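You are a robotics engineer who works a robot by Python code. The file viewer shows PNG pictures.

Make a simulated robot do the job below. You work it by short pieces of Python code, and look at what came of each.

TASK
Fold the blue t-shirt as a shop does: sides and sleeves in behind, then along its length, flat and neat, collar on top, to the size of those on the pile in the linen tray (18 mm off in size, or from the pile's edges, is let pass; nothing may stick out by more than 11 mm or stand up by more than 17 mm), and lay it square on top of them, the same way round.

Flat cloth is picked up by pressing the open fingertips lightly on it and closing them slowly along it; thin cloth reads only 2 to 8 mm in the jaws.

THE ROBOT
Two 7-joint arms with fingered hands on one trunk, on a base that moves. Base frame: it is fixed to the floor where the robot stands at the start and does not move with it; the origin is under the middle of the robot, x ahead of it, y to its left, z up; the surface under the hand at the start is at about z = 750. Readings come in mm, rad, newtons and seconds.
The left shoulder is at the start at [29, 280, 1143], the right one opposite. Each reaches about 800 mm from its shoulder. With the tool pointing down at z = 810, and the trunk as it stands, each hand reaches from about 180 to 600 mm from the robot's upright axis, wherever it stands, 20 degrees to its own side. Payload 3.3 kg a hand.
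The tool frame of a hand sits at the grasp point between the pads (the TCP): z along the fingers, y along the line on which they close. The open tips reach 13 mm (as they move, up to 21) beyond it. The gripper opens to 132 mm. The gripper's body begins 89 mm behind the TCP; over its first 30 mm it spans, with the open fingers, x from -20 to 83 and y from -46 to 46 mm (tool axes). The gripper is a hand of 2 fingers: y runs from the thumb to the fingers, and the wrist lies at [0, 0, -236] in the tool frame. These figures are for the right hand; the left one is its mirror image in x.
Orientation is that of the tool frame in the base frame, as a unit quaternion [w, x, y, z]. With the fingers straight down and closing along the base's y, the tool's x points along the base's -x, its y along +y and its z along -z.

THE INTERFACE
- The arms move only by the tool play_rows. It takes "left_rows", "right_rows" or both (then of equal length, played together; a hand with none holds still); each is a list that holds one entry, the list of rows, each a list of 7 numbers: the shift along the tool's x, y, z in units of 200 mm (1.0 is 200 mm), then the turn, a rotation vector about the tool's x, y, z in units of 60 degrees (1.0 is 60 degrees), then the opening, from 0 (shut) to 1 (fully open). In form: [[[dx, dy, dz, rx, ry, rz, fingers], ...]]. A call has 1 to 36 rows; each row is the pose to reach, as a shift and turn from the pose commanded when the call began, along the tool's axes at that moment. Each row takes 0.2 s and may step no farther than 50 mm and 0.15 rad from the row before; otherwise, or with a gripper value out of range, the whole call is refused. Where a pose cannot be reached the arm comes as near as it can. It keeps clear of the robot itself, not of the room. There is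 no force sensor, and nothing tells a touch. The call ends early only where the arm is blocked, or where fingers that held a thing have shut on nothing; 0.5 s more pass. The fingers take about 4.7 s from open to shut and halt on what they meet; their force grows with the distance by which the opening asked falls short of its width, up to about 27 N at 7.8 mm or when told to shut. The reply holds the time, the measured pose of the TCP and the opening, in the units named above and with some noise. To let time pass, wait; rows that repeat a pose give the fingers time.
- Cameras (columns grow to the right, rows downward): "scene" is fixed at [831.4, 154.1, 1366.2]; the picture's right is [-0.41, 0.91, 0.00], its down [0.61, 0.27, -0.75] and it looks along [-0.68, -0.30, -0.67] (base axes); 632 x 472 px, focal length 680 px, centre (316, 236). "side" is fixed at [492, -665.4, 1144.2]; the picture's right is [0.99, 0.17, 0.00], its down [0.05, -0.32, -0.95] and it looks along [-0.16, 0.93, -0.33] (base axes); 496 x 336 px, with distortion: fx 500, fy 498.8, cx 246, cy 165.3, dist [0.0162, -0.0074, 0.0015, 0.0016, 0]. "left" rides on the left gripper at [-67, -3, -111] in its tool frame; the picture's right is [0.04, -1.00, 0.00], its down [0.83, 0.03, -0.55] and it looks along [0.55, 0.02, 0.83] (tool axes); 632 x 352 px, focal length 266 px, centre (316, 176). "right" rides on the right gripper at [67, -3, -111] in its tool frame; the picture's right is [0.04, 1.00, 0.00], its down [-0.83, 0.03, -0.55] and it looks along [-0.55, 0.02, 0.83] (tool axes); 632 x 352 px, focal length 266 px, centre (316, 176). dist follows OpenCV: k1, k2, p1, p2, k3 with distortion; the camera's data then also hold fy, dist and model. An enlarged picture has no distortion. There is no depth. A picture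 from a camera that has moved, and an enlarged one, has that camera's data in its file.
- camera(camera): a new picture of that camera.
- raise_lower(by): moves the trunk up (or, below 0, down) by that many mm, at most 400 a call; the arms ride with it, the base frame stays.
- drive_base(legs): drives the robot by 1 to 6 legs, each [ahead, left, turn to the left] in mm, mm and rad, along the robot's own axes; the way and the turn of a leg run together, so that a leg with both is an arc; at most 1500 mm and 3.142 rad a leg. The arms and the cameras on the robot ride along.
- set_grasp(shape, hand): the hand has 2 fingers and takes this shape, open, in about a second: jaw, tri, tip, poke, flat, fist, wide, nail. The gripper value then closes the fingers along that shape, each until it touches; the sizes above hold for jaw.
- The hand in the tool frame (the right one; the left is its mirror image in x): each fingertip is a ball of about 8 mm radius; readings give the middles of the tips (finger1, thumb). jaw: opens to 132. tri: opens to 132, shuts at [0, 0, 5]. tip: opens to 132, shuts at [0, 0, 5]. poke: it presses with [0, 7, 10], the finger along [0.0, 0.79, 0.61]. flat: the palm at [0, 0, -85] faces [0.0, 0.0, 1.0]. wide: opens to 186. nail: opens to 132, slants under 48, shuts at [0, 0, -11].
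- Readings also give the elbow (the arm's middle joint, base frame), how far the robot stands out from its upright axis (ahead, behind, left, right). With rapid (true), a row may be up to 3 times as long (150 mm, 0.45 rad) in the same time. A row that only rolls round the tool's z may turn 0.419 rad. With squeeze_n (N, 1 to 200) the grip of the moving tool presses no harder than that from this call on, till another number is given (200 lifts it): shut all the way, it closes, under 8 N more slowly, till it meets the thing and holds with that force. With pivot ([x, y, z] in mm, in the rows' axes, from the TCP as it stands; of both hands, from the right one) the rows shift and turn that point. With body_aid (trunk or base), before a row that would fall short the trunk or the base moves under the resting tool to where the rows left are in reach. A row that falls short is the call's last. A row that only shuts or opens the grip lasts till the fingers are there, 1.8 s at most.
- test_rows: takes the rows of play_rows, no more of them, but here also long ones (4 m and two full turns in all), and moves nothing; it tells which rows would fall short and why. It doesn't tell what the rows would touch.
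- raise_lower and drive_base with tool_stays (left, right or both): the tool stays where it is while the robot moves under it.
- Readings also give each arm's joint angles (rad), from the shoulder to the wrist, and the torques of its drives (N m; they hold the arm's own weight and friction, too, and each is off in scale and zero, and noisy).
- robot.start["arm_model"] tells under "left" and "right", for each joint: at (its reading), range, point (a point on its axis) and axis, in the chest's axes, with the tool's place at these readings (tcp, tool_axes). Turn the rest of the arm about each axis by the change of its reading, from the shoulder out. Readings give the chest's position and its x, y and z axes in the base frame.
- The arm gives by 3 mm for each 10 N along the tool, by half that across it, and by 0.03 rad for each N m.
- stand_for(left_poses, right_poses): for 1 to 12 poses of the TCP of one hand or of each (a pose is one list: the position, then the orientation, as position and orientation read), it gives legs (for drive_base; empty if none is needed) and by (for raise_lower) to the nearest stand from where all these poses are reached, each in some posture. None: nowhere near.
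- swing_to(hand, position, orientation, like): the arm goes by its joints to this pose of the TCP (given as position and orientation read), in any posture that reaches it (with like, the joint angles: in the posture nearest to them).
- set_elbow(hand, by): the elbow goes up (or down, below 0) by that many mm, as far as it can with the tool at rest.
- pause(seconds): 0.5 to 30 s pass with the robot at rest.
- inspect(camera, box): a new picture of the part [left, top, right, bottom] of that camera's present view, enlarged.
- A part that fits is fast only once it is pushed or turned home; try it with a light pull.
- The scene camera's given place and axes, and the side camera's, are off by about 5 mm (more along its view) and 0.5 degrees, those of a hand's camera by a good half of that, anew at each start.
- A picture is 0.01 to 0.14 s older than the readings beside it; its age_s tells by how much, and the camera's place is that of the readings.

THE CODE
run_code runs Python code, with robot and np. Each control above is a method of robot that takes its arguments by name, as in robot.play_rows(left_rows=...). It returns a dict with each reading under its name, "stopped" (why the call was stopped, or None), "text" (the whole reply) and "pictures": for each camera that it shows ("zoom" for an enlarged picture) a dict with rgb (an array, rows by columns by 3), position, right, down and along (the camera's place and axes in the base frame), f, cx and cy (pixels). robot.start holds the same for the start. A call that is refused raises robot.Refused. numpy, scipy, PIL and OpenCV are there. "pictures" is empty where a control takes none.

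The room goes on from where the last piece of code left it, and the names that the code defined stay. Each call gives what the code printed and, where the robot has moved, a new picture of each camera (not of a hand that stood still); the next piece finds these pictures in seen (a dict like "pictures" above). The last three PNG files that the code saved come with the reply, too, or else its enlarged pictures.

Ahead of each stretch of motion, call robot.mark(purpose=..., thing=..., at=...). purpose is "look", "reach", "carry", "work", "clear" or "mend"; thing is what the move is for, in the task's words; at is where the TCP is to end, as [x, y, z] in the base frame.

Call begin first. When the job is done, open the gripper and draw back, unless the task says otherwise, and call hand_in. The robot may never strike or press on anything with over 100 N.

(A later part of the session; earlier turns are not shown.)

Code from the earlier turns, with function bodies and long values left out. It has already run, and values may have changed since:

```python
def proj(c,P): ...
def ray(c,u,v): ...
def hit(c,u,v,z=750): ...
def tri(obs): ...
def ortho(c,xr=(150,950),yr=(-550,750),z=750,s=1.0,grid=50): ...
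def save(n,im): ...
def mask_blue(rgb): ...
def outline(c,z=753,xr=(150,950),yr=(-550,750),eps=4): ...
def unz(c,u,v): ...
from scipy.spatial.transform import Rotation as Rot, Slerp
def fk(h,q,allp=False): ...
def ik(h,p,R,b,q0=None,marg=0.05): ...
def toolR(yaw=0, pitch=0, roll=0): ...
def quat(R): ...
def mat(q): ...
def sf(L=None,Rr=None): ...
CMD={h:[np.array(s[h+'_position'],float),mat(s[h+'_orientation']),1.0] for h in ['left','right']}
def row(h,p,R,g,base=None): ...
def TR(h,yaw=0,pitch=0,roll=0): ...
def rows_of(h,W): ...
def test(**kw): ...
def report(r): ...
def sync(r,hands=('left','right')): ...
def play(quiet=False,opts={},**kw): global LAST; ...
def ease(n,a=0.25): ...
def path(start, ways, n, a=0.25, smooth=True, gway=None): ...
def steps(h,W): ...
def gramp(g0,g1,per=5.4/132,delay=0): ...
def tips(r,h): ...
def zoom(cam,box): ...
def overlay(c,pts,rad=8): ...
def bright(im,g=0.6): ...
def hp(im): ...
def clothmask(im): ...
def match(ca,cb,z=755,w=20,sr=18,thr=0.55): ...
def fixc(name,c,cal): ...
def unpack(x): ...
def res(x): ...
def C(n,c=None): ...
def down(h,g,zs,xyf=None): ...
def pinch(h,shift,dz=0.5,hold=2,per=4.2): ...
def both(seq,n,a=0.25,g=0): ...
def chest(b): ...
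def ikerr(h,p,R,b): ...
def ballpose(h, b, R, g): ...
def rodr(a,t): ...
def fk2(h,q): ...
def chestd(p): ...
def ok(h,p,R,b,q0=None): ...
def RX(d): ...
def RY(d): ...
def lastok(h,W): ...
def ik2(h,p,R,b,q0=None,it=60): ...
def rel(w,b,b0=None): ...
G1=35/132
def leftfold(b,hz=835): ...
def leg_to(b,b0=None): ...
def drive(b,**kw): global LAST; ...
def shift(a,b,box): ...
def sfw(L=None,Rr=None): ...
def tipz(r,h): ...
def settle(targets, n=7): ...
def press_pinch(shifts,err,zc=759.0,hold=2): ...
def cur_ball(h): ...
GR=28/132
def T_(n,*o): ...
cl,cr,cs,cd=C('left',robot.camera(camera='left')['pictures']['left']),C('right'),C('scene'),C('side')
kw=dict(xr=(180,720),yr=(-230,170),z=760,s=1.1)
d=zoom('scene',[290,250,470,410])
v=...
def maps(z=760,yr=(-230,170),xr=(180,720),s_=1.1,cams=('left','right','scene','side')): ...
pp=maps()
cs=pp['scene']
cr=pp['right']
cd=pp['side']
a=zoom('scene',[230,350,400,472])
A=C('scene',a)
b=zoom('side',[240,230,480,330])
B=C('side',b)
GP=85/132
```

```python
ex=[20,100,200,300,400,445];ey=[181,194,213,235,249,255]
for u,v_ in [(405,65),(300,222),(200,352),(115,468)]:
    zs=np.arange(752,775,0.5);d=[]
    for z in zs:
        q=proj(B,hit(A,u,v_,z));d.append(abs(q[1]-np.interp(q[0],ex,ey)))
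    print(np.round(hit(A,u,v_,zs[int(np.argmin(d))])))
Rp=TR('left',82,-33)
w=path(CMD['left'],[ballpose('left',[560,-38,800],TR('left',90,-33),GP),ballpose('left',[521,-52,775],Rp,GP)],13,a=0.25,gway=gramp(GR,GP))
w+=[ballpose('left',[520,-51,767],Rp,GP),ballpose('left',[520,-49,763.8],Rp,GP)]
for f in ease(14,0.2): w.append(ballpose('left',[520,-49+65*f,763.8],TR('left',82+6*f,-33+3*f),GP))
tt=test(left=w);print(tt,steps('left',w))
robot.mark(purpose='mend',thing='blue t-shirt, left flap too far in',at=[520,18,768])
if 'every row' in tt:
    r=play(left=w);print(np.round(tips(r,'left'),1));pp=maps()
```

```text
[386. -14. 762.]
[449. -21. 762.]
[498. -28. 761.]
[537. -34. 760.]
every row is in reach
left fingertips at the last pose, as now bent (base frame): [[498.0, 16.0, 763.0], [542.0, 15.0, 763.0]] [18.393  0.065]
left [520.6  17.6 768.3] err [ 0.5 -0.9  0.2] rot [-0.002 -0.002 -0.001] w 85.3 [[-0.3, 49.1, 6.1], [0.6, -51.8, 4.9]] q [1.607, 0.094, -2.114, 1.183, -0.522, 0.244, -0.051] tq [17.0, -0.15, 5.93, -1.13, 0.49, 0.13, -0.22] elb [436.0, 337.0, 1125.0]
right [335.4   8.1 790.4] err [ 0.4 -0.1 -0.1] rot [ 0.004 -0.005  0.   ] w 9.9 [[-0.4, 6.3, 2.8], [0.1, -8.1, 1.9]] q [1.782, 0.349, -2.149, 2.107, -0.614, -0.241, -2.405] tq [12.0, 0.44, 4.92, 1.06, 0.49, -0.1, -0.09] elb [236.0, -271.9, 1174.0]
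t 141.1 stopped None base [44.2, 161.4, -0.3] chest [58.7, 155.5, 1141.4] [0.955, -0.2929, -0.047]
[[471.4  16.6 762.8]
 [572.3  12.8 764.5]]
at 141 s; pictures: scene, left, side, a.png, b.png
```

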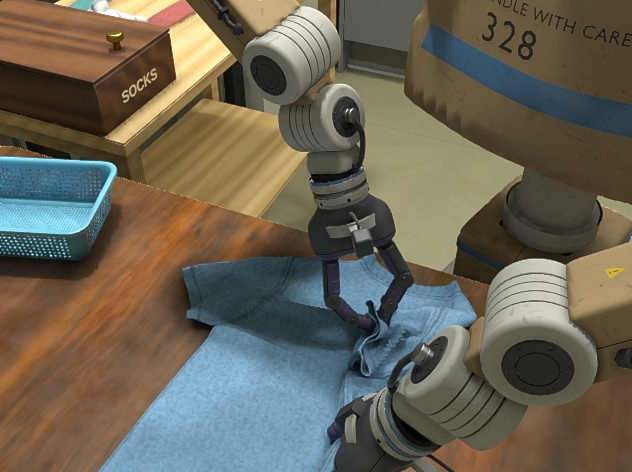

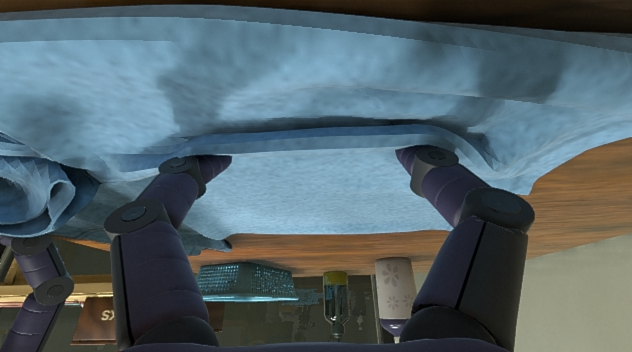

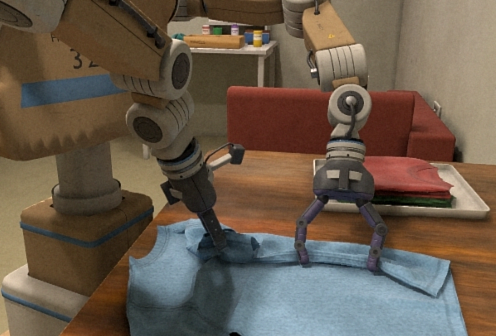

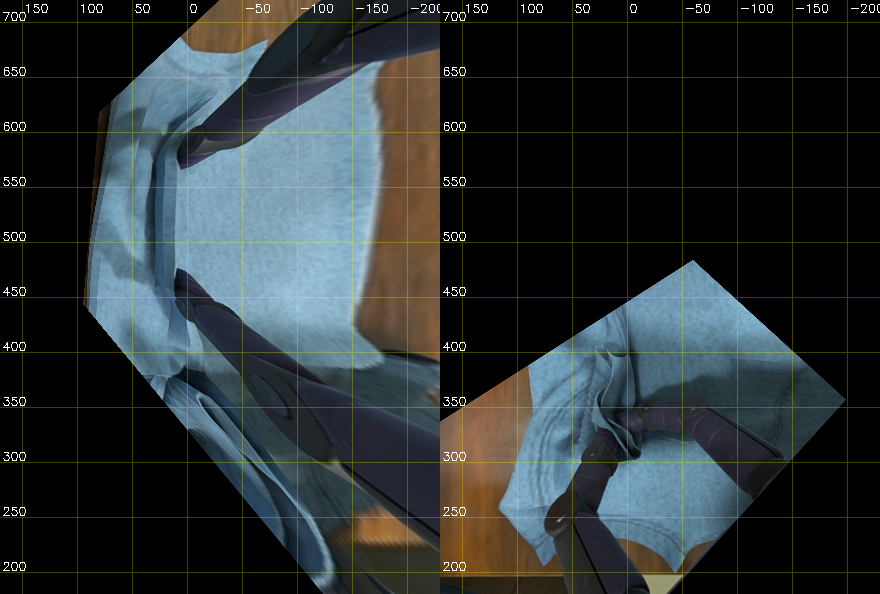

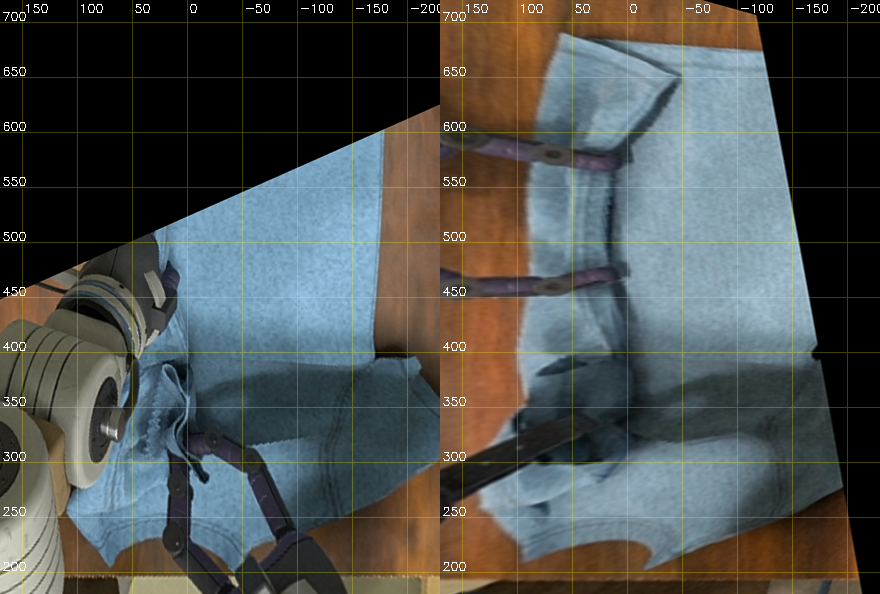

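```python
bM=(40,72,np.radians(-15.5))
Rq=TR('left',92,-24)
tgt=rel(ballpose('left',[640,-18,830],Rq,G1),bM)
p,R,g=CMD['left']
w=path(CMD['left'],[(p+[0,-14,14],R,g),(p+[15,-8,55],R,g),tgt],12,a=0.25,gway=gramp(GP,G1,delay=2))
tt=test(left=w);print(tt,np.round(tgt[0]))
for b in [bM]:
    print([ik2('left',*ballpose('left',[x,y,764],TR('left',yw,tl),0)[:2],b)[1].round() for x,y,yw,tl in [(640,-25,92,-24),(640,-25,100,-30),(655,25,90,-15)]],[ik2('right',*ballpose('right',[x,y,z],TR('right',yw,tl),0)[:2],b)[1].round() for x,y,z,yw,tl in [(335,130,900,40,25),(335,130,900,45,35),(325,-40,775,36,20)]])
robot.mark(purpose='mend',thing='blue t-shirt, left flap too far in',at=[640,-16,835])
if 'every row' in tt:
    r=play(left=w)
    r=drive(bM,tool_stays='right');pp=maps()
```

```text
left hand would fall short: row 12 (row 12: joint 3 at its end (1 is at the shoulder); short by 4.0 mm and 0.0 rad; another posture of the arm reaches the last pose; with body_aid the robot looks for a place from which the rows are in reach)
left fingertips at the last pose, as now bent (base frame): [[591.0, 52.0, 829.0], [692.0, 53.0, 830.0]] [641.  56. 835.]
Traceback (most recent call last):
  File "code76", line 8, in <module>
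    print([ik2('left',*ballpose('left',[x,y,764],TR('left',yw,tl),0)[:2],b)[1].round() for x,y,yw,tl in [(640,-25,92,-24),(640,-25,100,-30),(655,25,90,-15)]],[ik2('right',*ballpose('right',[x,y,z],TR('right',yw,tl),0)[:2],b)[1].round() for x,y,z,yw,tl in [(335,130,900,40,25),(335,130,900,45,35),(325,-40,775,36,20)]])
           ~~~^^^^^^^^^^^^^^^^^^^^^^^^^^^^^^^^^^^^^^^^^^^^^^^^^^^^^^^^^^^^^
  File "code55", line 4, in ik2
    c_,A_=chest(b);pl=A_.T@(np.array(p,float)-c_);Rl=A_.T@R
          ~~~~~^^^
  File "code22", line 5, in chest
    Rz=Rot.from_euler('z',b[2]).as_matrix();tl=0.046-b[3]*0.00025
                                                     ~^^^
IndexError: tuple index out of range
at 141 s; pictures: scene, side
```

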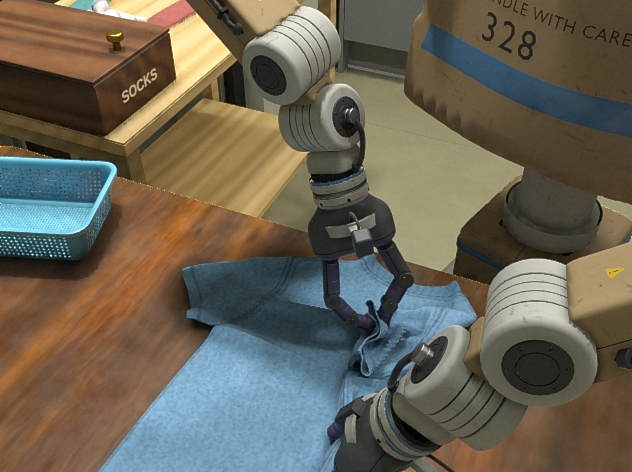

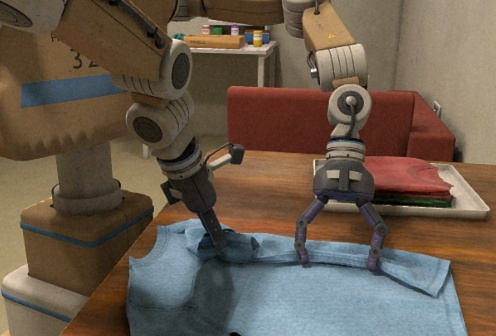

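```python
for b in [(40,72,np.radians(-15.5),0),(40,50,np.radians(-15.5),0),(40,90,np.radians(-16.5),0),(40,72,np.radians(-15.5),-60)]:
    print(b,[int(ik2('left',*ballpose('left',[x,y,z],TR('left',yw,tl),0)[:2],b)[1]) for x,y,z,yw,tl in [(634,-6,764,92,-24),(634,-6,764,100,-30),(634,-6,764,105,-32),(650,50,770,90,-25),(650,120,820,90,-25)]],[int(ik2('right',*ballpose('right',[x,y,z],TR('right',yw,tl),0)[:2],b)[1]) for x,y,z,yw,tl in [(335,130,900,40,25),(335,130,900,45,35),(335,130,900,55,45),(325,-40,775,36,20)]])
```

```text
(40, 72, np.float64(-0.27052603405912107), 0) [7, 0, 0, 2, 0] [32, 9, 0, 0]
(40, 50, np.float64(-0.27052603405912107), 0) [0, 0, 0, 0, 0] [50, 29, 0, 0]
(40, 90, np.float64(-0.2879793265790644), 0) [9, 0, 0, 3, 0] [24, 1, 0, 0]
(40, 72, np.float64(-0.27052603405912107), -60) [0, 0, 0, 0, 0] [27, 6, 0, 0]
at 141 s; pictures: none, as the robot has not moved
```

```python
bM=(40,70,np.radians(-15.5))
Rq=TR('left',100,-29)
tgt=rel(ballpose('left',[630,0,825],Rq,G1),bM)
p,R,g=CMD['left']
w=path(CMD['left'],[(p+[0,-14,14],R,g),(p+[15,-8,55],R,g),tgt],12,a=0.25,gway=gramp(GP,G1,delay=2))
tt=test(left=w);print(tt,np.round(tgt[0]))
robot.mark(purpose='mend',thing='blue t-shirt, left flap too far in',at=[630,2,830])
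if 'every row' in tt:
    r=play(left=w)
    r=drive(bM,tool_stays='right');pp=maps()
```

```text
every row is in reach
left fingertips at the last pose, as now bent (base frame): [[583.0, 66.0, 824.0], [683.0, 81.0, 825.0]] [632.  76. 829.]
left [632.   75.3 829.3] err [ 0.5 -1.1 -0.1] rot [ 0.    -0.    -0.005] w 34.0 [[-0.7, 25.3, 5.0], [0.0, -25.7, 4.9]] q [1.7, 0.14, -2.129, 0.878, -0.63, 0.513, -0.087] tq [18.5, 0.13, 5.11, -2.38, 0.57, 0.12, -0.18] elb [439.0, 350.0, 1152.0]
right [335.5   8.3 790.4] err [ 0.5  0.1 -0.1] rot [ 0.004 -0.005  0.   ] w 9.9 [[-0.4, 6.3, 2.8], [0.1, -8.1, 1.9]] q [1.782, 0.349, -2.149, 2.108, -0.614, -0.243, -2.405] tq [12.14, 0.46, 4.91, 1.1, 0.49, -0.09, -0.11] elb [236.0, -271.9, 1174.0]
t 143.9 stopped None base [44.2, 161.4, -0.3] chest [59.0, 155.7, 1141.4] [0.955, -0.2929, -0.0472]
left [ 6.303e+02 -3.000e-01  8.294e+02] err [0. 0. 0.] rot [0. 0. 0.] w 34.0 [[-0.7, 25.3, 5.0], [0.0, -25.7, 4.9]] q [1.7, 0.14, -2.129, 0.88, -0.63, 0.511, -0.086] tq [18.81, 0.34, 5.54, -2.35, 0.61, 0.07, -0.13] elb [429.0, 268.0, 1152.0]
right [335.3   7.6 790.3] err [0. 0. 0.] rot [0. 0. 0.] w 9.9 [[-0.4, 6.3, 2.8], [0.1, -8.1, 1.9]] q [1.761, 0.049, -2.07, 2.007, -0.686, -0.291, -2.147] tq [11.71, 1.55, 5.08, 0.97, 0.47, -0.24, -0.1] elb [278.0, -278.0, 1171.0]
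t 146.5 stopped None base [40.6, 65.0, -0.266] chest [55.2, 63.7, 1141.4] [0.9631, -0.265, -0.0473]
at 147 s; pictures: scene, left, side, a.png, b.png
```

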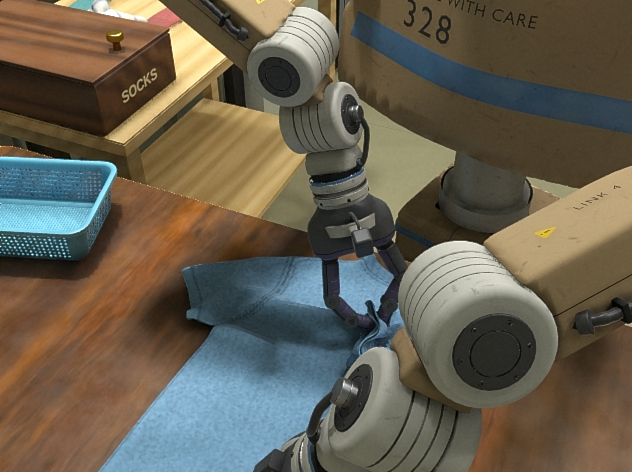

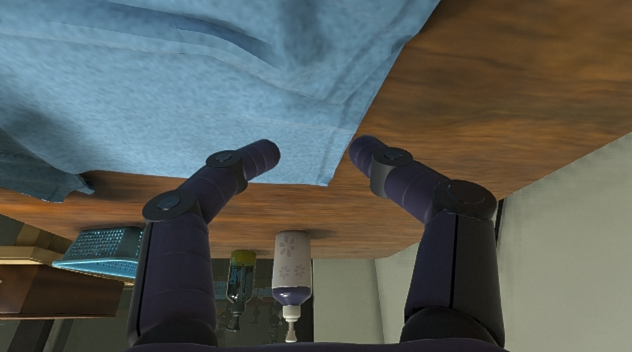

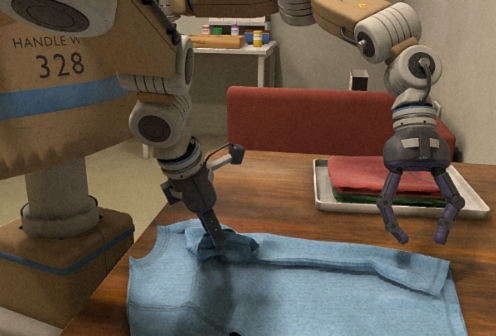

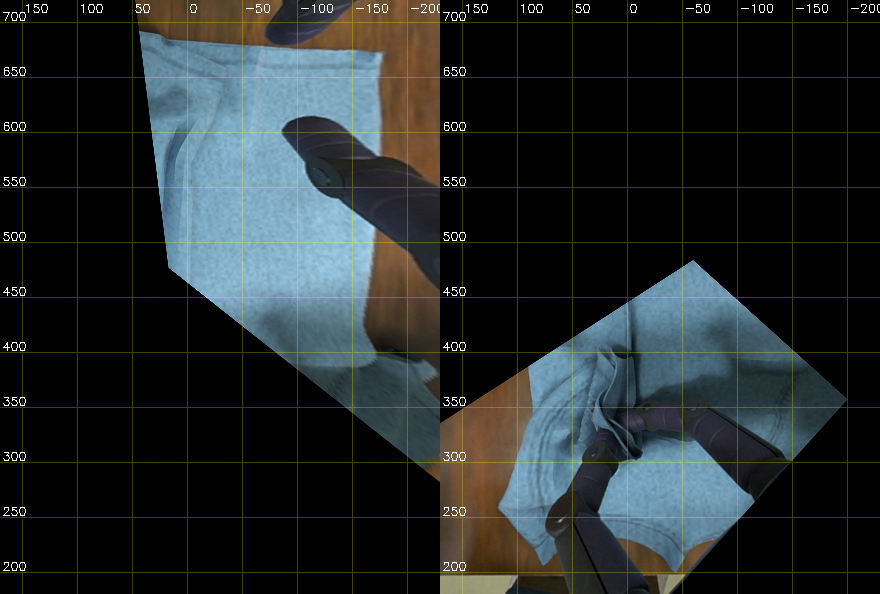

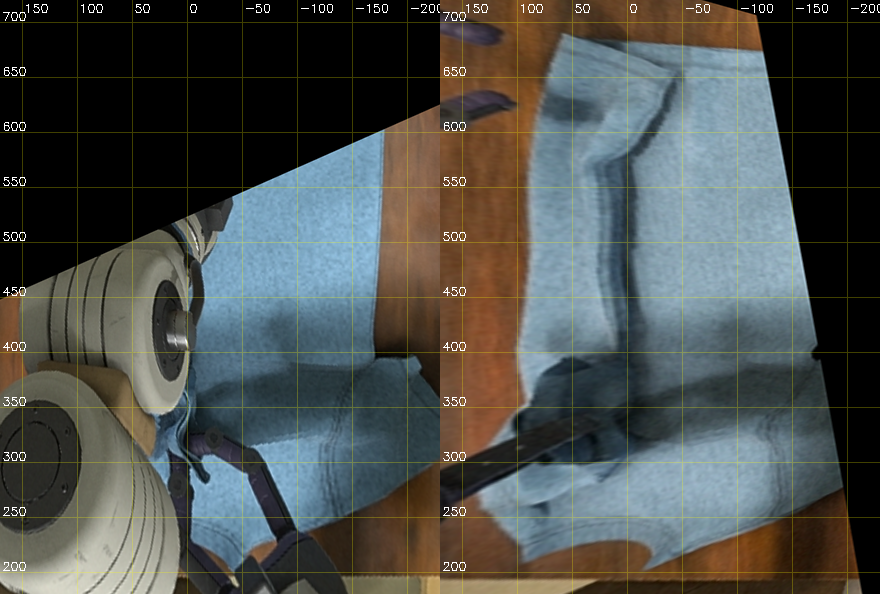

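```python
robot.mark(purpose='mend',thing='blue t-shirt, left flap too far in',at=[632,2,768])
def settle(targets,n=7,z=764.5):
    W={h:path(CMD[h],[ballpose(h,[xy[0],xy[1],z],R,g)],n,a=0.3) for h,(xy,R,g) in targets.items()}
    tt=test(**W)
    if 'every row' not in tt: raise RuntimeError(tt)
    r=play(**W)
    return {h:tipz(r,h)-z for h in targets}
def press_pinch(shifts,err,zc=759.0,hold=2,then=None):
    W={}
    for h,sh in shifts.items():
        p,R,g=CMD[h];zz=zc[h] if isinstance(zc,dict) else zc
        p1=p+[0,0,zz-err[h]-cur_ball(h)[2]]
        keep=CMD[h];CMD[h]=[p1,R,g];W[h]=[((p+p1)/2,R,g),(p1,R,g)]+pinch(h,sh,dz=0,hold=hold);CMD[h]=keep
    n=max(len(w) for w in W.values())
    for h in W:
        W[h]+=[W[h][-1]]*(n-len(W[h]))
        if then: W[h]+=then(h,W[h][-1])
    return play(**W)
err=settle({'left':((632,0),TR('left',97,-29),G1)},z=770);print(err)
r=press_pinch({'left':[0,0]},err,zc=762.5,then=lambda h,w:path(w,[(w[0]+[2,14,30],w[1],0)],5,a=0.3))
b=zoom('side',[350,215,480,325]);a=zoom('left',[190,60,450,235])
```

```text
left [631.6   2.3 774.1] err [-0.1 -0.1 -0.3] rot [ 0.002 -0.002  0.006] w 34.0 [[-0.7, 25.3, 5.0], [0.0, -25.7, 4.9]] q [1.559, 0.066, -2.197, 0.681, -0.543, 0.585, -0.162] tq [18.57, 0.3, 4.61, -2.17, 0.54, 0.0, -0.16] elb [423.0, 249.0, 1109.0]
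right [335.4   7.4 790.4] err [ 0.1 -0.2  0.1] rot [0. 0. 0.] w 9.9 [[-0.4, 6.3, 2.8], [0.1, -8.1, 1.9]] q [1.761, 0.051, -2.07, 2.007, -0.686, -0.291, -2.149] tq [11.68, 1.08, 5.15, 0.86, 0.44, -0.19, -0.11] elb [278.0, -278.0, 1171.0]
t 148.2 stopped None base [40.6, 65.1, -0.266] chest [55.1, 63.6, 1141.4] [0.9631, -0.265, -0.0472]
{'left': np.float64(-0.4026974546392239)}
left [634.3  16.2 797.6] err [ 0.6 -0.2  0.3] rot [ 0.002 -0.001 -0.003] w 11.6 [[-0.3, 6.2, 2.2], [0.0, -11.3, 2.1]] q [1.625, 0.138, -2.169, 0.787, -0.579, 0.571, -0.176] tq [18.18, 0.09, 4.61, -2.58, 0.46, 0.17, -0.15] elb [429.0, 268.0, 1129.0]
right [335.4   7.5 790.3] err [ 0.1 -0.1  0. ] rot [0. 0. 0.] w 9.9 [[-0.4, 6.3, 2.8], [0.1, -8.1, 1.9]] q [1.761, 0.051, -2.07, 2.007, -0.686, -0.291, -2.149] tq [11.86, 0.66, 5.14, 0.85, 0.4, -0.19, -0.09] elb [278.0, -278.0, 1171.0]
t 152.9 stopped None base [40.6, 65.1, -0.266] chest [55.1, 63.7, 1141.4] [0.9631, -0.265, -0.0472]
at 153 s; pictures: scene, left, side, 392_zoom.png, 393_zoom.png
```

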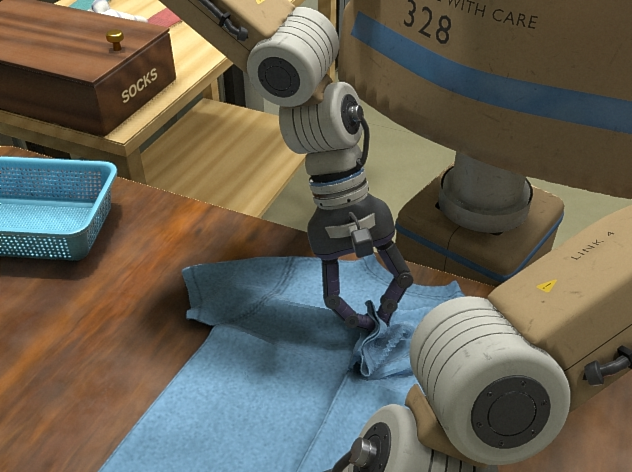

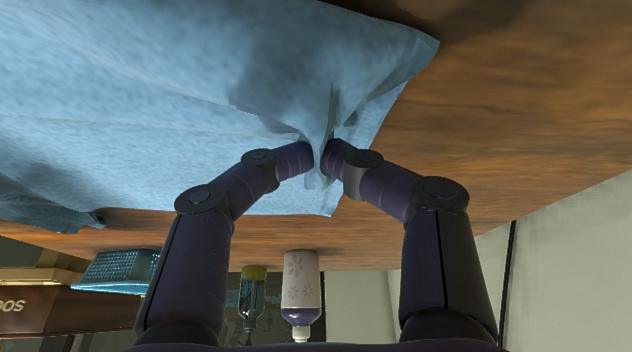

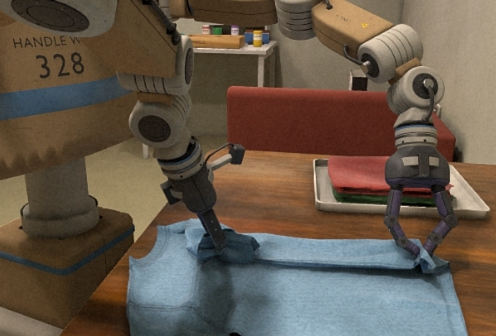

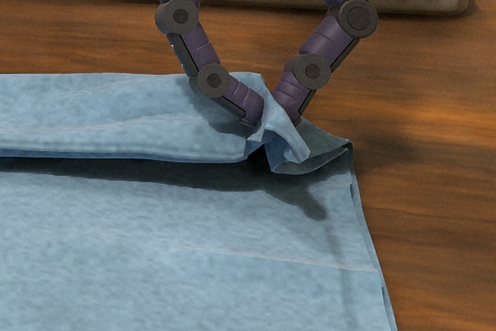

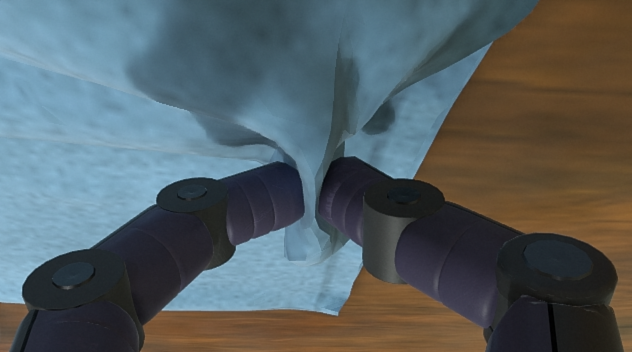

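```python
L=[ballpose('left',[642,62,806],TR('left',95,-29),0),ballpose('left',[647,108,806],TR('left',92,-30),0)]
Rr=[ballpose('right',[337,55,860],RX(14)@TR('right',40,22),0),ballpose('right',[340,120,903],RX(14)@TR('right',46,30),0)]
W={'left':path(CMD['left'],L,13,a=0.25),'right':path(CMD['right'],Rr,13,a=0.25)}
tt=test(**W);print(tt)
robot.mark(purpose='mend',thing='blue t-shirt, lay the left side anew',at=[647,110,810])
if 'every row' in tt:
    r=play(**W);pp=maps(z=756,yr=(-220,180))
```

```text
every row is in reach
left fingertips at the last pose, as now bent (base frame): [[641.0, 109.0, 809.0], [658.0, 110.0, 809.0]]
right fingertips at the last pose, as now bent (base frame): [[344.0, 113.0, 904.0], [333.0, 123.0, 907.0]]
left [646.6 109.6 810. ] err [-0.3 -0.9 -0.3] rot [-0.003  0.001  0.001] w 11.6 [[-0.3, 6.2, 2.2], [0.0, -11.3, 2.1]] q [1.682, 0.377, -2.208, 0.915, -0.56, 0.672, -0.365] tq [18.31, 0.08, 5.15, -2.41, 0.51, -0.07, -0.13] elb [436.0, 338.0, 1144.0]
right [338.  116.1 906.1] err [-0.3 -1.1 -0.7] rot [-0.003  0.002 -0.007] w 9.9 [[-0.4, 6.3, 2.8], [0.1, -8.1, 1.9]] q [1.932, -0.093, -1.841, 2.089, -0.689, -0.419, -2.066] tq [10.02, 2.38, 5.6, 0.12, 0.71, -0.29, -0.12] elb [275.0, -232.0, 1225.0]
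t 156.8 stopped None base [40.6, 65.1, -0.266] chest [55.1, 64.5, 1141.4] [0.9631, -0.265, -0.047]
at 157 s; pictures: scene, right, left, side, a.png, b.png
```

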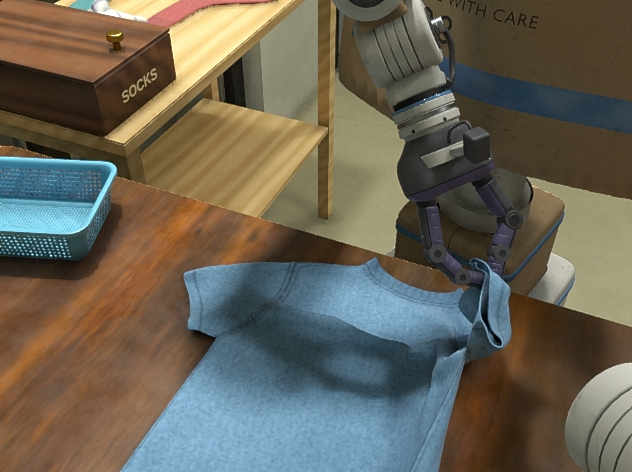

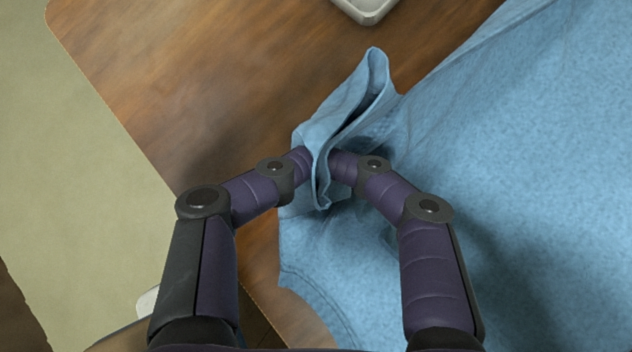

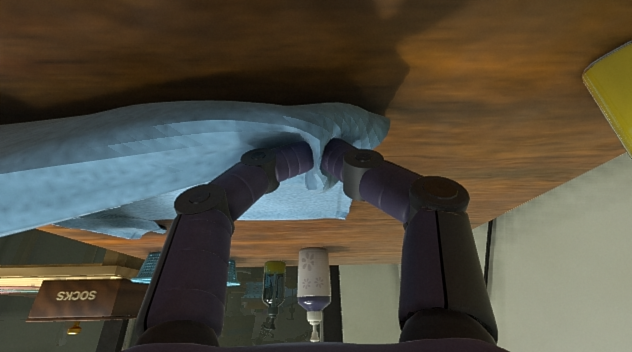

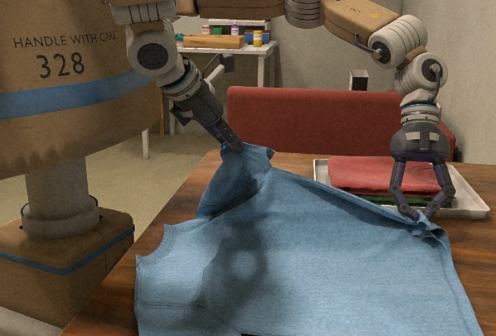

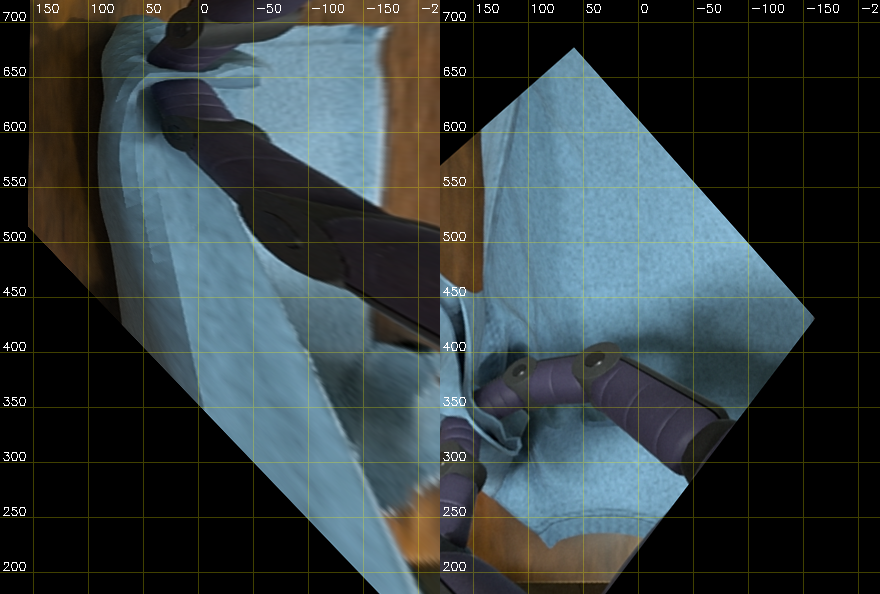

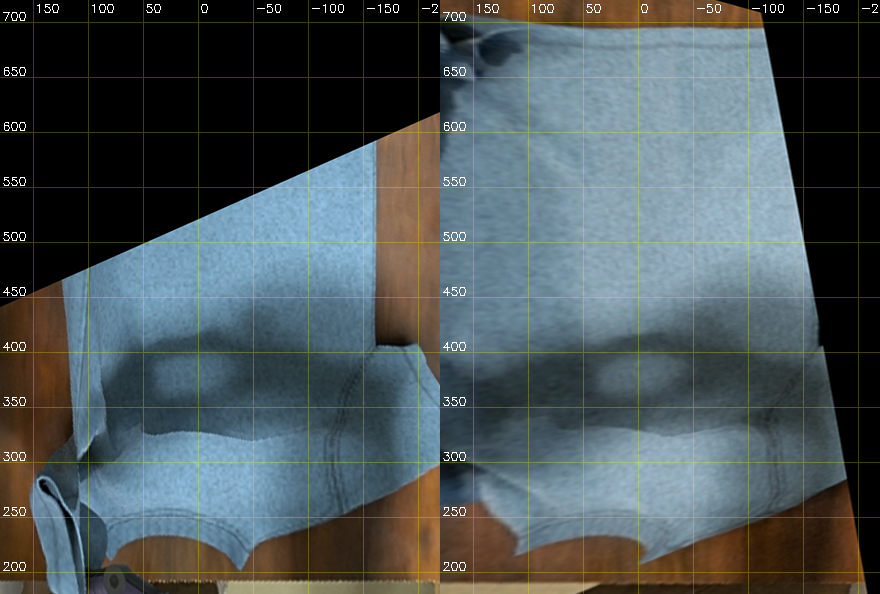

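```python
a=zoom('side',[180,125,300,230]);b=zoom('scene',[410,240,540,380]);d=zoom('right',[260,30,440,230])
A,B,D=C('side',a),C('scene',b),C('right',d)
save('a.png',a['rgb']);save('b.png',b['rgb']);save('c.png',d['rgb'])
```

```text
at 157 s; pictures: a.png, b.png, c.png
```

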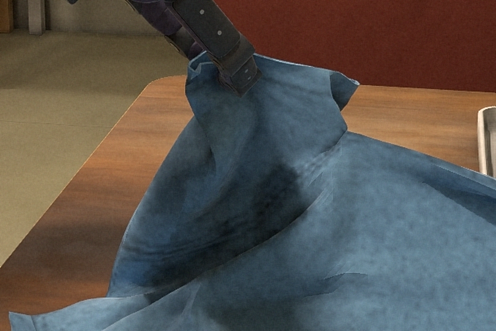

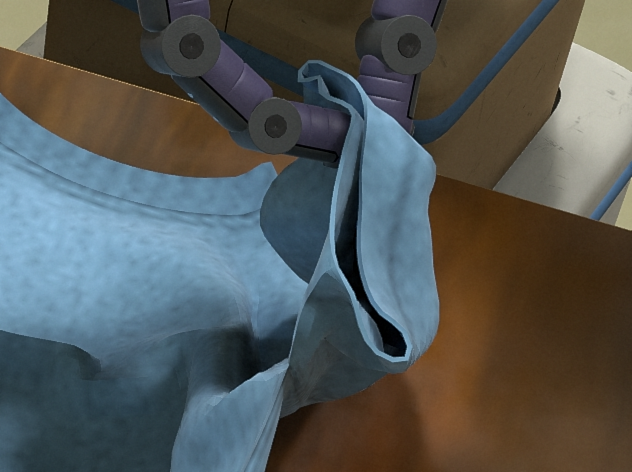

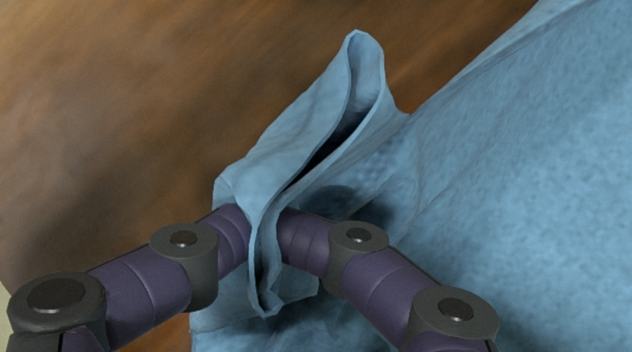

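```python
pin=np.mean(tips(r,'right'),0)
for n,o in [('underarm',[(A,347,130),(B,288,360),(D,410,113)]),('lower',[(A,358,83),(B,405,358),(D,357,32)]),('top',[(A,190,55),(B,308,64),(D,262,317)])]:
    P,e=tri(o);print(n,np.round(P),np.round(e,1),'to pinch',round(np.linalg.norm(P-pin)),'to hem pinch',round(np.linalg.norm(P-np.mean(tips(r,'left'),0))))
print(np.round(pin),np.round(hit(pp['scene'],376,258,756)),np.round(hit(pp['scene'],462,288,756)))
```

```text
underarm [406. 119. 876.] [1.1 0.7 1.1] to pinch 73 to hem pinch 253
lower [407. 148. 893.] [0.6 0.8 0.3] to pinch 76 to hem pinch 260
top [326.  99. 916.] [2.1 2.7 1.4] to pinch 26 to hem pinch 341
[338. 118. 904.] [203. -37. 756.] [211.  80. 756.]
at 157 s; pictures: none, as the robot has not moved
```

```python
L=[ballpose('left',[652,127,794],TR('left',91,-28),0),ballpose('left',[654,112,795],TR('left',91,-28),0),ballpose('left',[655,92,788],TR('left',92,-28),0),ballpose('left',[656,76,777],TR('left',93,-28),0)]
Rr=[ballpose('right',[351,128,872],RX(14)@TR('right',45,30),0),ballpose('right',[354,72,858],RX(18)@TR('right',42,27),0),ballpose('right',[354,20,822],RX(24)@TR('right',39,23),0),ballpose('right',[354,-8,786],RX(28)@TR('right',37,20),0)]
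def timed(h,ways,ns):
    W=[];st=CMD[h]
    from scipy.interpolate import PchipInterpolator
    pts=[st]+list(ways);tk=np.r_[0,np.cumsum(ns)];n=tk[-1]
    t=np.clip(ease(n,0.2),0,1)*n
    P=PchipInterpolator(tk,np.array([w[0] for w in pts]))(t);RR=Slerp(tk,Rot.from_matrix(np.array([w[1] for w in pts])))(t).as_matrix();g=np.interp(t,tk,[w[2] for w in pts])
    return [(P[i],RR[i],float(g[i])) for i in range(n)]
W={'left':timed('left',L,[5,5,5,4]),'right':timed('right',Rr,[5,5,5,4])}
tt=test(**W);print(tt)
robot.mark(purpose='work',thing='blue t-shirt, fold the left side in',at=[656,78,781])
if 'every row' in tt:
    r=play(**W);pp=maps(z=759,yr=(-220,180))
```

```text
every row is in reach
left fingertips at the last pose, as now bent (base frame): [[650.0, 77.0, 780.0], [667.0, 78.0, 780.0]]
right fingertips at the last pose, as now bent (base frame): [[357.0, -16.0, 785.0], [348.0, -5.0, 791.0]]
left [655.6  78.8 781.5] err [-0.3  0.5  0.1] rot [ 0.006 -0.002 -0.002] w 11.6 [[-0.3, 6.2, 2.2], [0.0, -11.3, 2.1]] q [1.59, 0.192, -2.262, 0.651, -0.548, 0.747, -0.33] tq [19.6, 0.46, 4.06, -2.64, 0.42, -0.05, -0.2] elb [432.0, 286.0, 1114.0]
right [352.8 -12.  789.7] err [ 0.2 -0.9  0. ] rot [-0.003 -0.     0.001] w 9.9 [[-0.4, 6.3, 2.8], [0.1, -8.1, 1.9]] q [1.576, 0.415, -2.122, 2.04, -0.29, -0.298, -2.655] tq [11.64, 0.21, 5.29, 2.22, 0.85, 0.06, -0.09] elb [235.0, -376.0, 1114.0]
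t 161.8 stopped None base [40.6, 65.1, -0.266] chest [55.3, 63.4, 1138.9] [0.9631, -0.265, -0.0482]
at 162 s; pictures: scene, right, left, side, a.png, b.png
```

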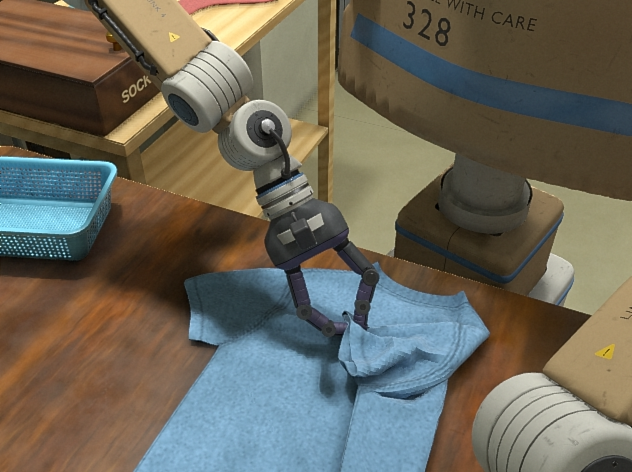

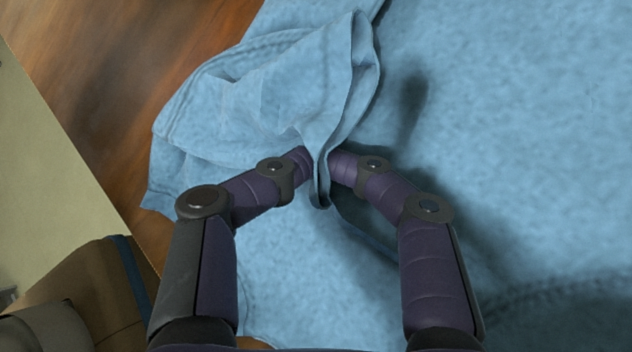

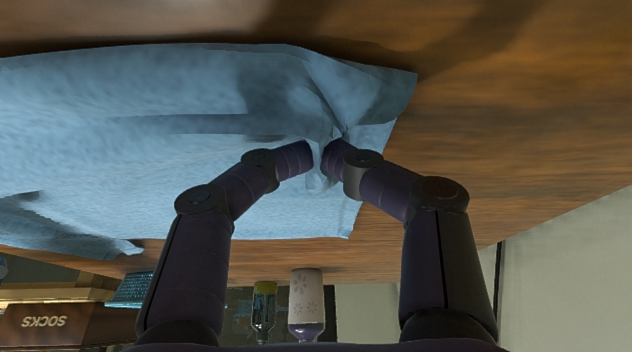

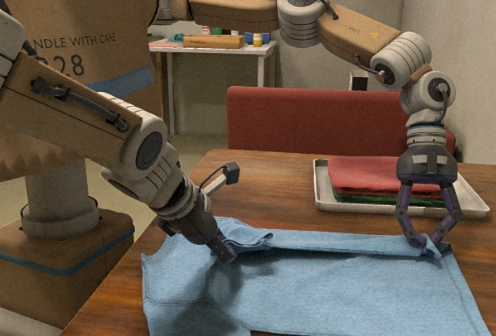

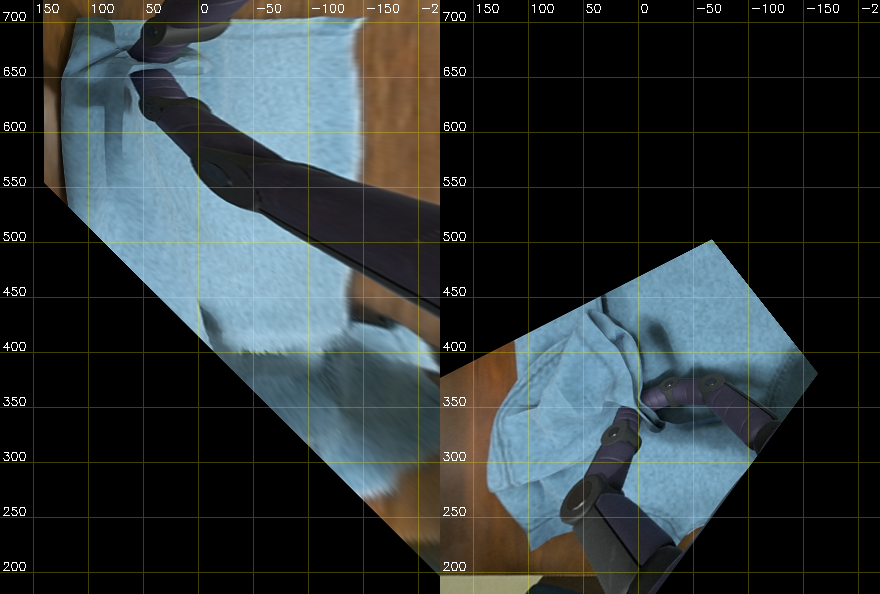

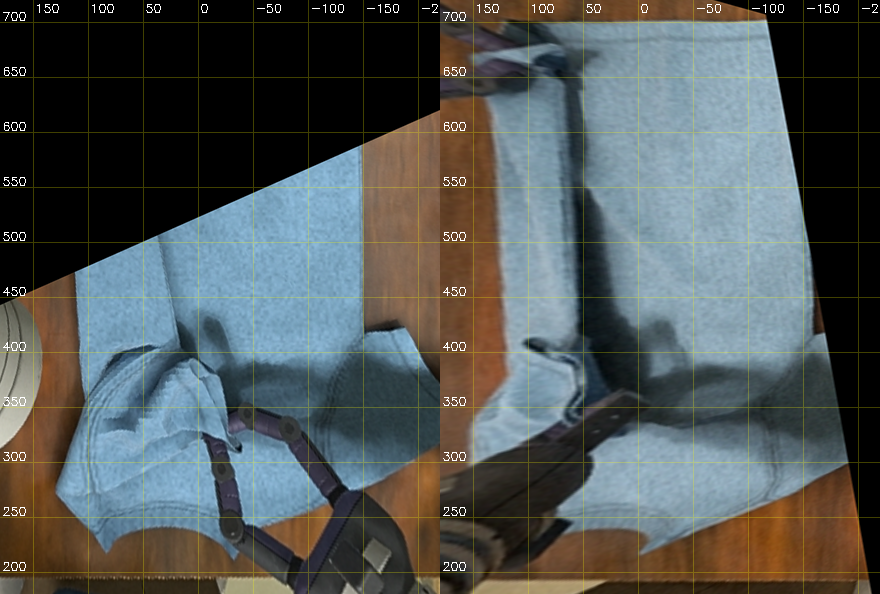

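```python
Rr=[ballpose('right',[356,55,842],RX(20)@TR('right',41,25),0),ballpose('right',[358,128,868],RX(14)@TR('right',45,30),0)]
v1=timed('right',Rr,[5,5]);keep=CMD['right'];CMD['right']=list(v1[-1])
v2=timed('right',[ballpose('right',[354,82,846],RX(20)@TR('right',42,27),0),ballpose('right',[350,40,814],RX(27)@TR('right',39,23),0),ballpose('right',[348,18,784],RX(33)@TR('right',37,20),0)],[4,4,4]);CMD['right']=keep
w1=timed('left',[ballpose('left',[659,100,792],TR('left',92,-28),0)],[10]);keep=CMD['left'];CMD['left']=list(w1[-1])
w2=timed('left',[ballpose('left',[661,88,784],TR('left',92,-28),0),ballpose('left',[662,76,772],TR('left',93,-28),0)],[6,6]);CMD['left']=keep
W={'left':w1+w2,'right':v1+v2}
tt=test(**W);print(tt)
robot.mark(purpose='mend',thing='blue t-shirt, left fold too far in',at=[348,15,788])
if 'every row' in tt:
    r=play(**W);pp=maps(z=759,yr=(-220,180))
```

```text
every row is in reach
left fingertips at the last pose, as now bent (base frame): [[656.0, 77.0, 775.0], [673.0, 78.0, 775.0]]
right fingertips at the last pose, as now bent (base frame): [[351.0, 10.0, 783.0], [342.0, 20.0, 789.0]]
left [661.6  77.9 776.2] err [-0.3 -0.4 -0.2] rot [-0.003  0.003 -0.004] w 11.6 [[-0.3, 6.2, 2.2], [0.0, -11.3, 2.1]] q [1.536, 0.138, -2.309, 0.504, -0.501, 0.84, -0.318] tq [19.36, 0.73, 3.68, -2.79, 0.33, -0.05, -0.24] elb [427.0, 271.0, 1100.0]
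right [346.1  13.9 787.5] err [-0.5 -0.7  0.1] rot [-0.003 -0.001  0.004] w 9.9 [[-0.4, 6.3, 2.8], [0.1, -8.1, 1.9]] q [1.503, 0.391, -2.138, 2.014, -0.173, -0.304, -2.712] tq [11.84, 0.34, 5.2, 2.73, 0.84, 0.15, -0.06] elb [236.0, -370.0, 1095.0]
t 166.7 stopped None base [40.6, 65.1, -0.266] chest [55.1, 63.3, 1141.1] [0.9631, -0.265, -0.0473]
at 167 s; pictures: scene, right, left, side, a.png, b.png
```

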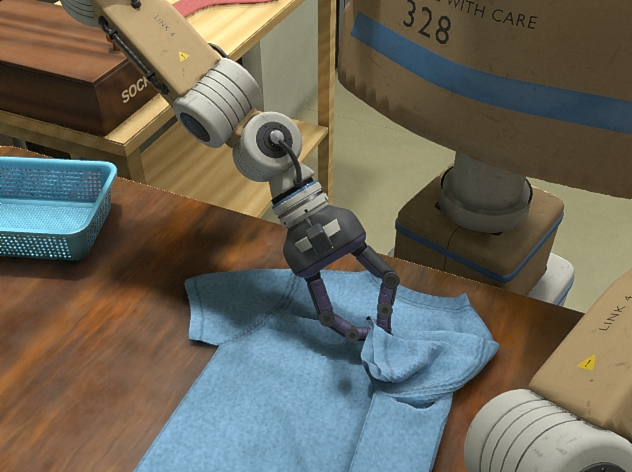

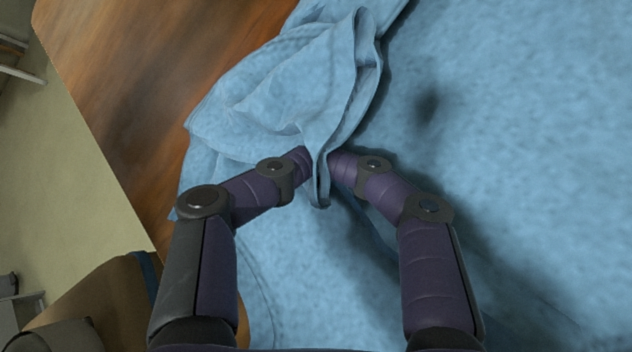

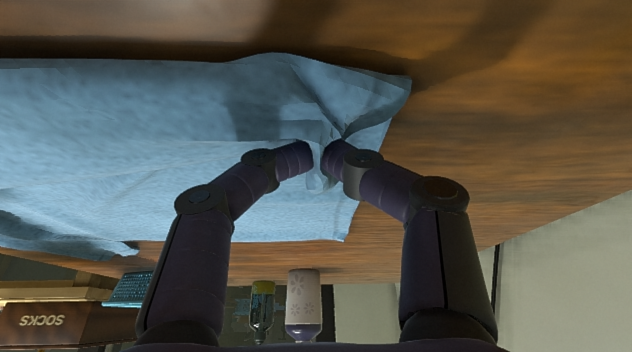

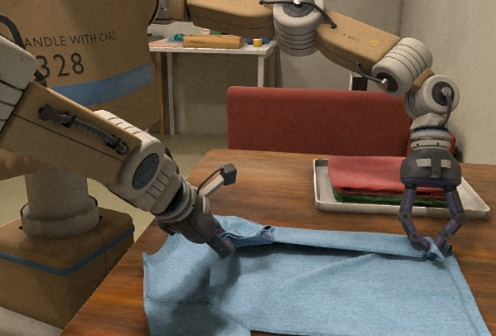

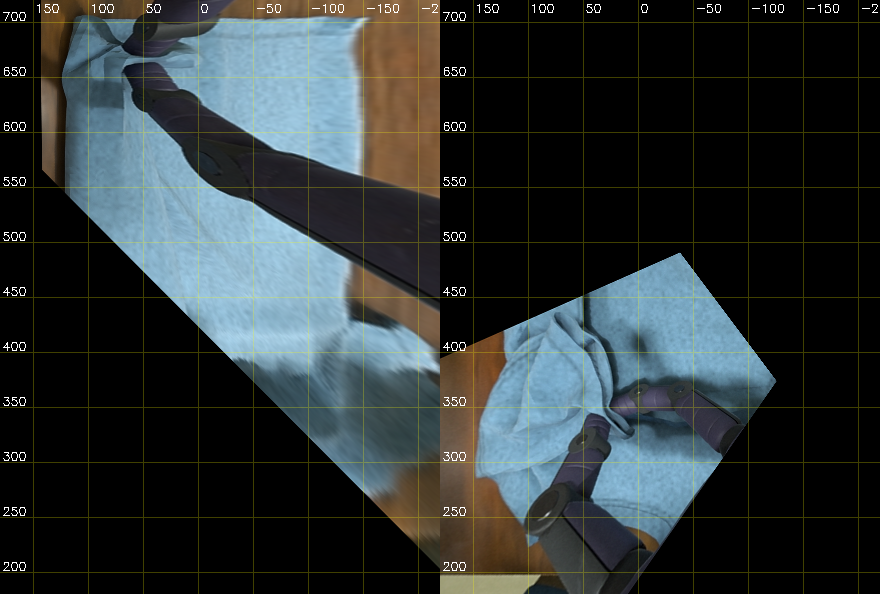

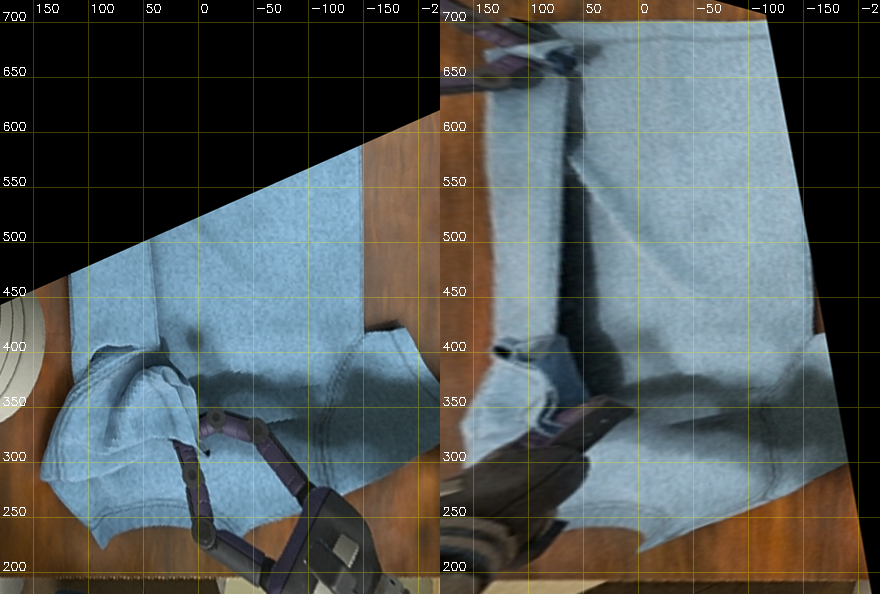

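```python
Rl=TR('left',93,-28)
v=timed('right',[ballpose('right',[368,-8,780],RX(35)@TR('right',36,18),0)],[7])
w=timed('left',[ballpose('left',[662,72,765],Rl,0)],[7])
tt=test(left=w,right=v);print(tt)
robot.mark(purpose='work',thing='blue t-shirt, lay the left sleeve flat',at=[368,-11,784])
if 'every row' in tt:
    r=play(left=w,right=v);pp=maps(z=759,yr=(-220,180),cams=('scene','right'))
```

```text
every row is in reach
left fingertips at the last pose, as now bent (base frame): [[656.0, 73.0, 768.0], [673.0, 74.0, 768.0]]
right fingertips at the last pose, as now bent (base frame): [[371.0, -16.0, 779.0], [363.0, -6.0, 786.0]]
left [662.2  74.5 768.9] err [ 0.3  0.2 -0.5] rot [-0.003  0.003 -0.004] w 11.6 [[-0.3, 6.2, 2.2], [0.0, -11.3, 2.1]] q [1.503, 0.103, -2.339, 0.433, -0.469, 0.873, -0.295] tq [18.73, 0.13, 2.99, -3.58, 0.45, 0.11, -0.1] elb [424.0, 263.0, 1089.0]
right [366.6 -12.7 783.5] err [-0.1 -1.2  0.1] rot [-0.001 -0.    -0.001] w 9.9 [[-0.4, 6.3, 2.8], [0.1, -8.1, 1.9]] q [1.517, 0.449, -2.142, 1.925, -0.176, -0.141, -2.724] tq [12.55, 0.67, 5.24, 2.38, 1.05, 0.2, -0.13] elb [227.0, -383.0, 1099.0]
t 168.5 stopped None base [40.6, 65.1, -0.266] chest [55.1, 63.3, 1141.0] [0.9631, -0.265, -0.0473]
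at 169 s; pictures: scene, right, left, side, a.png
```

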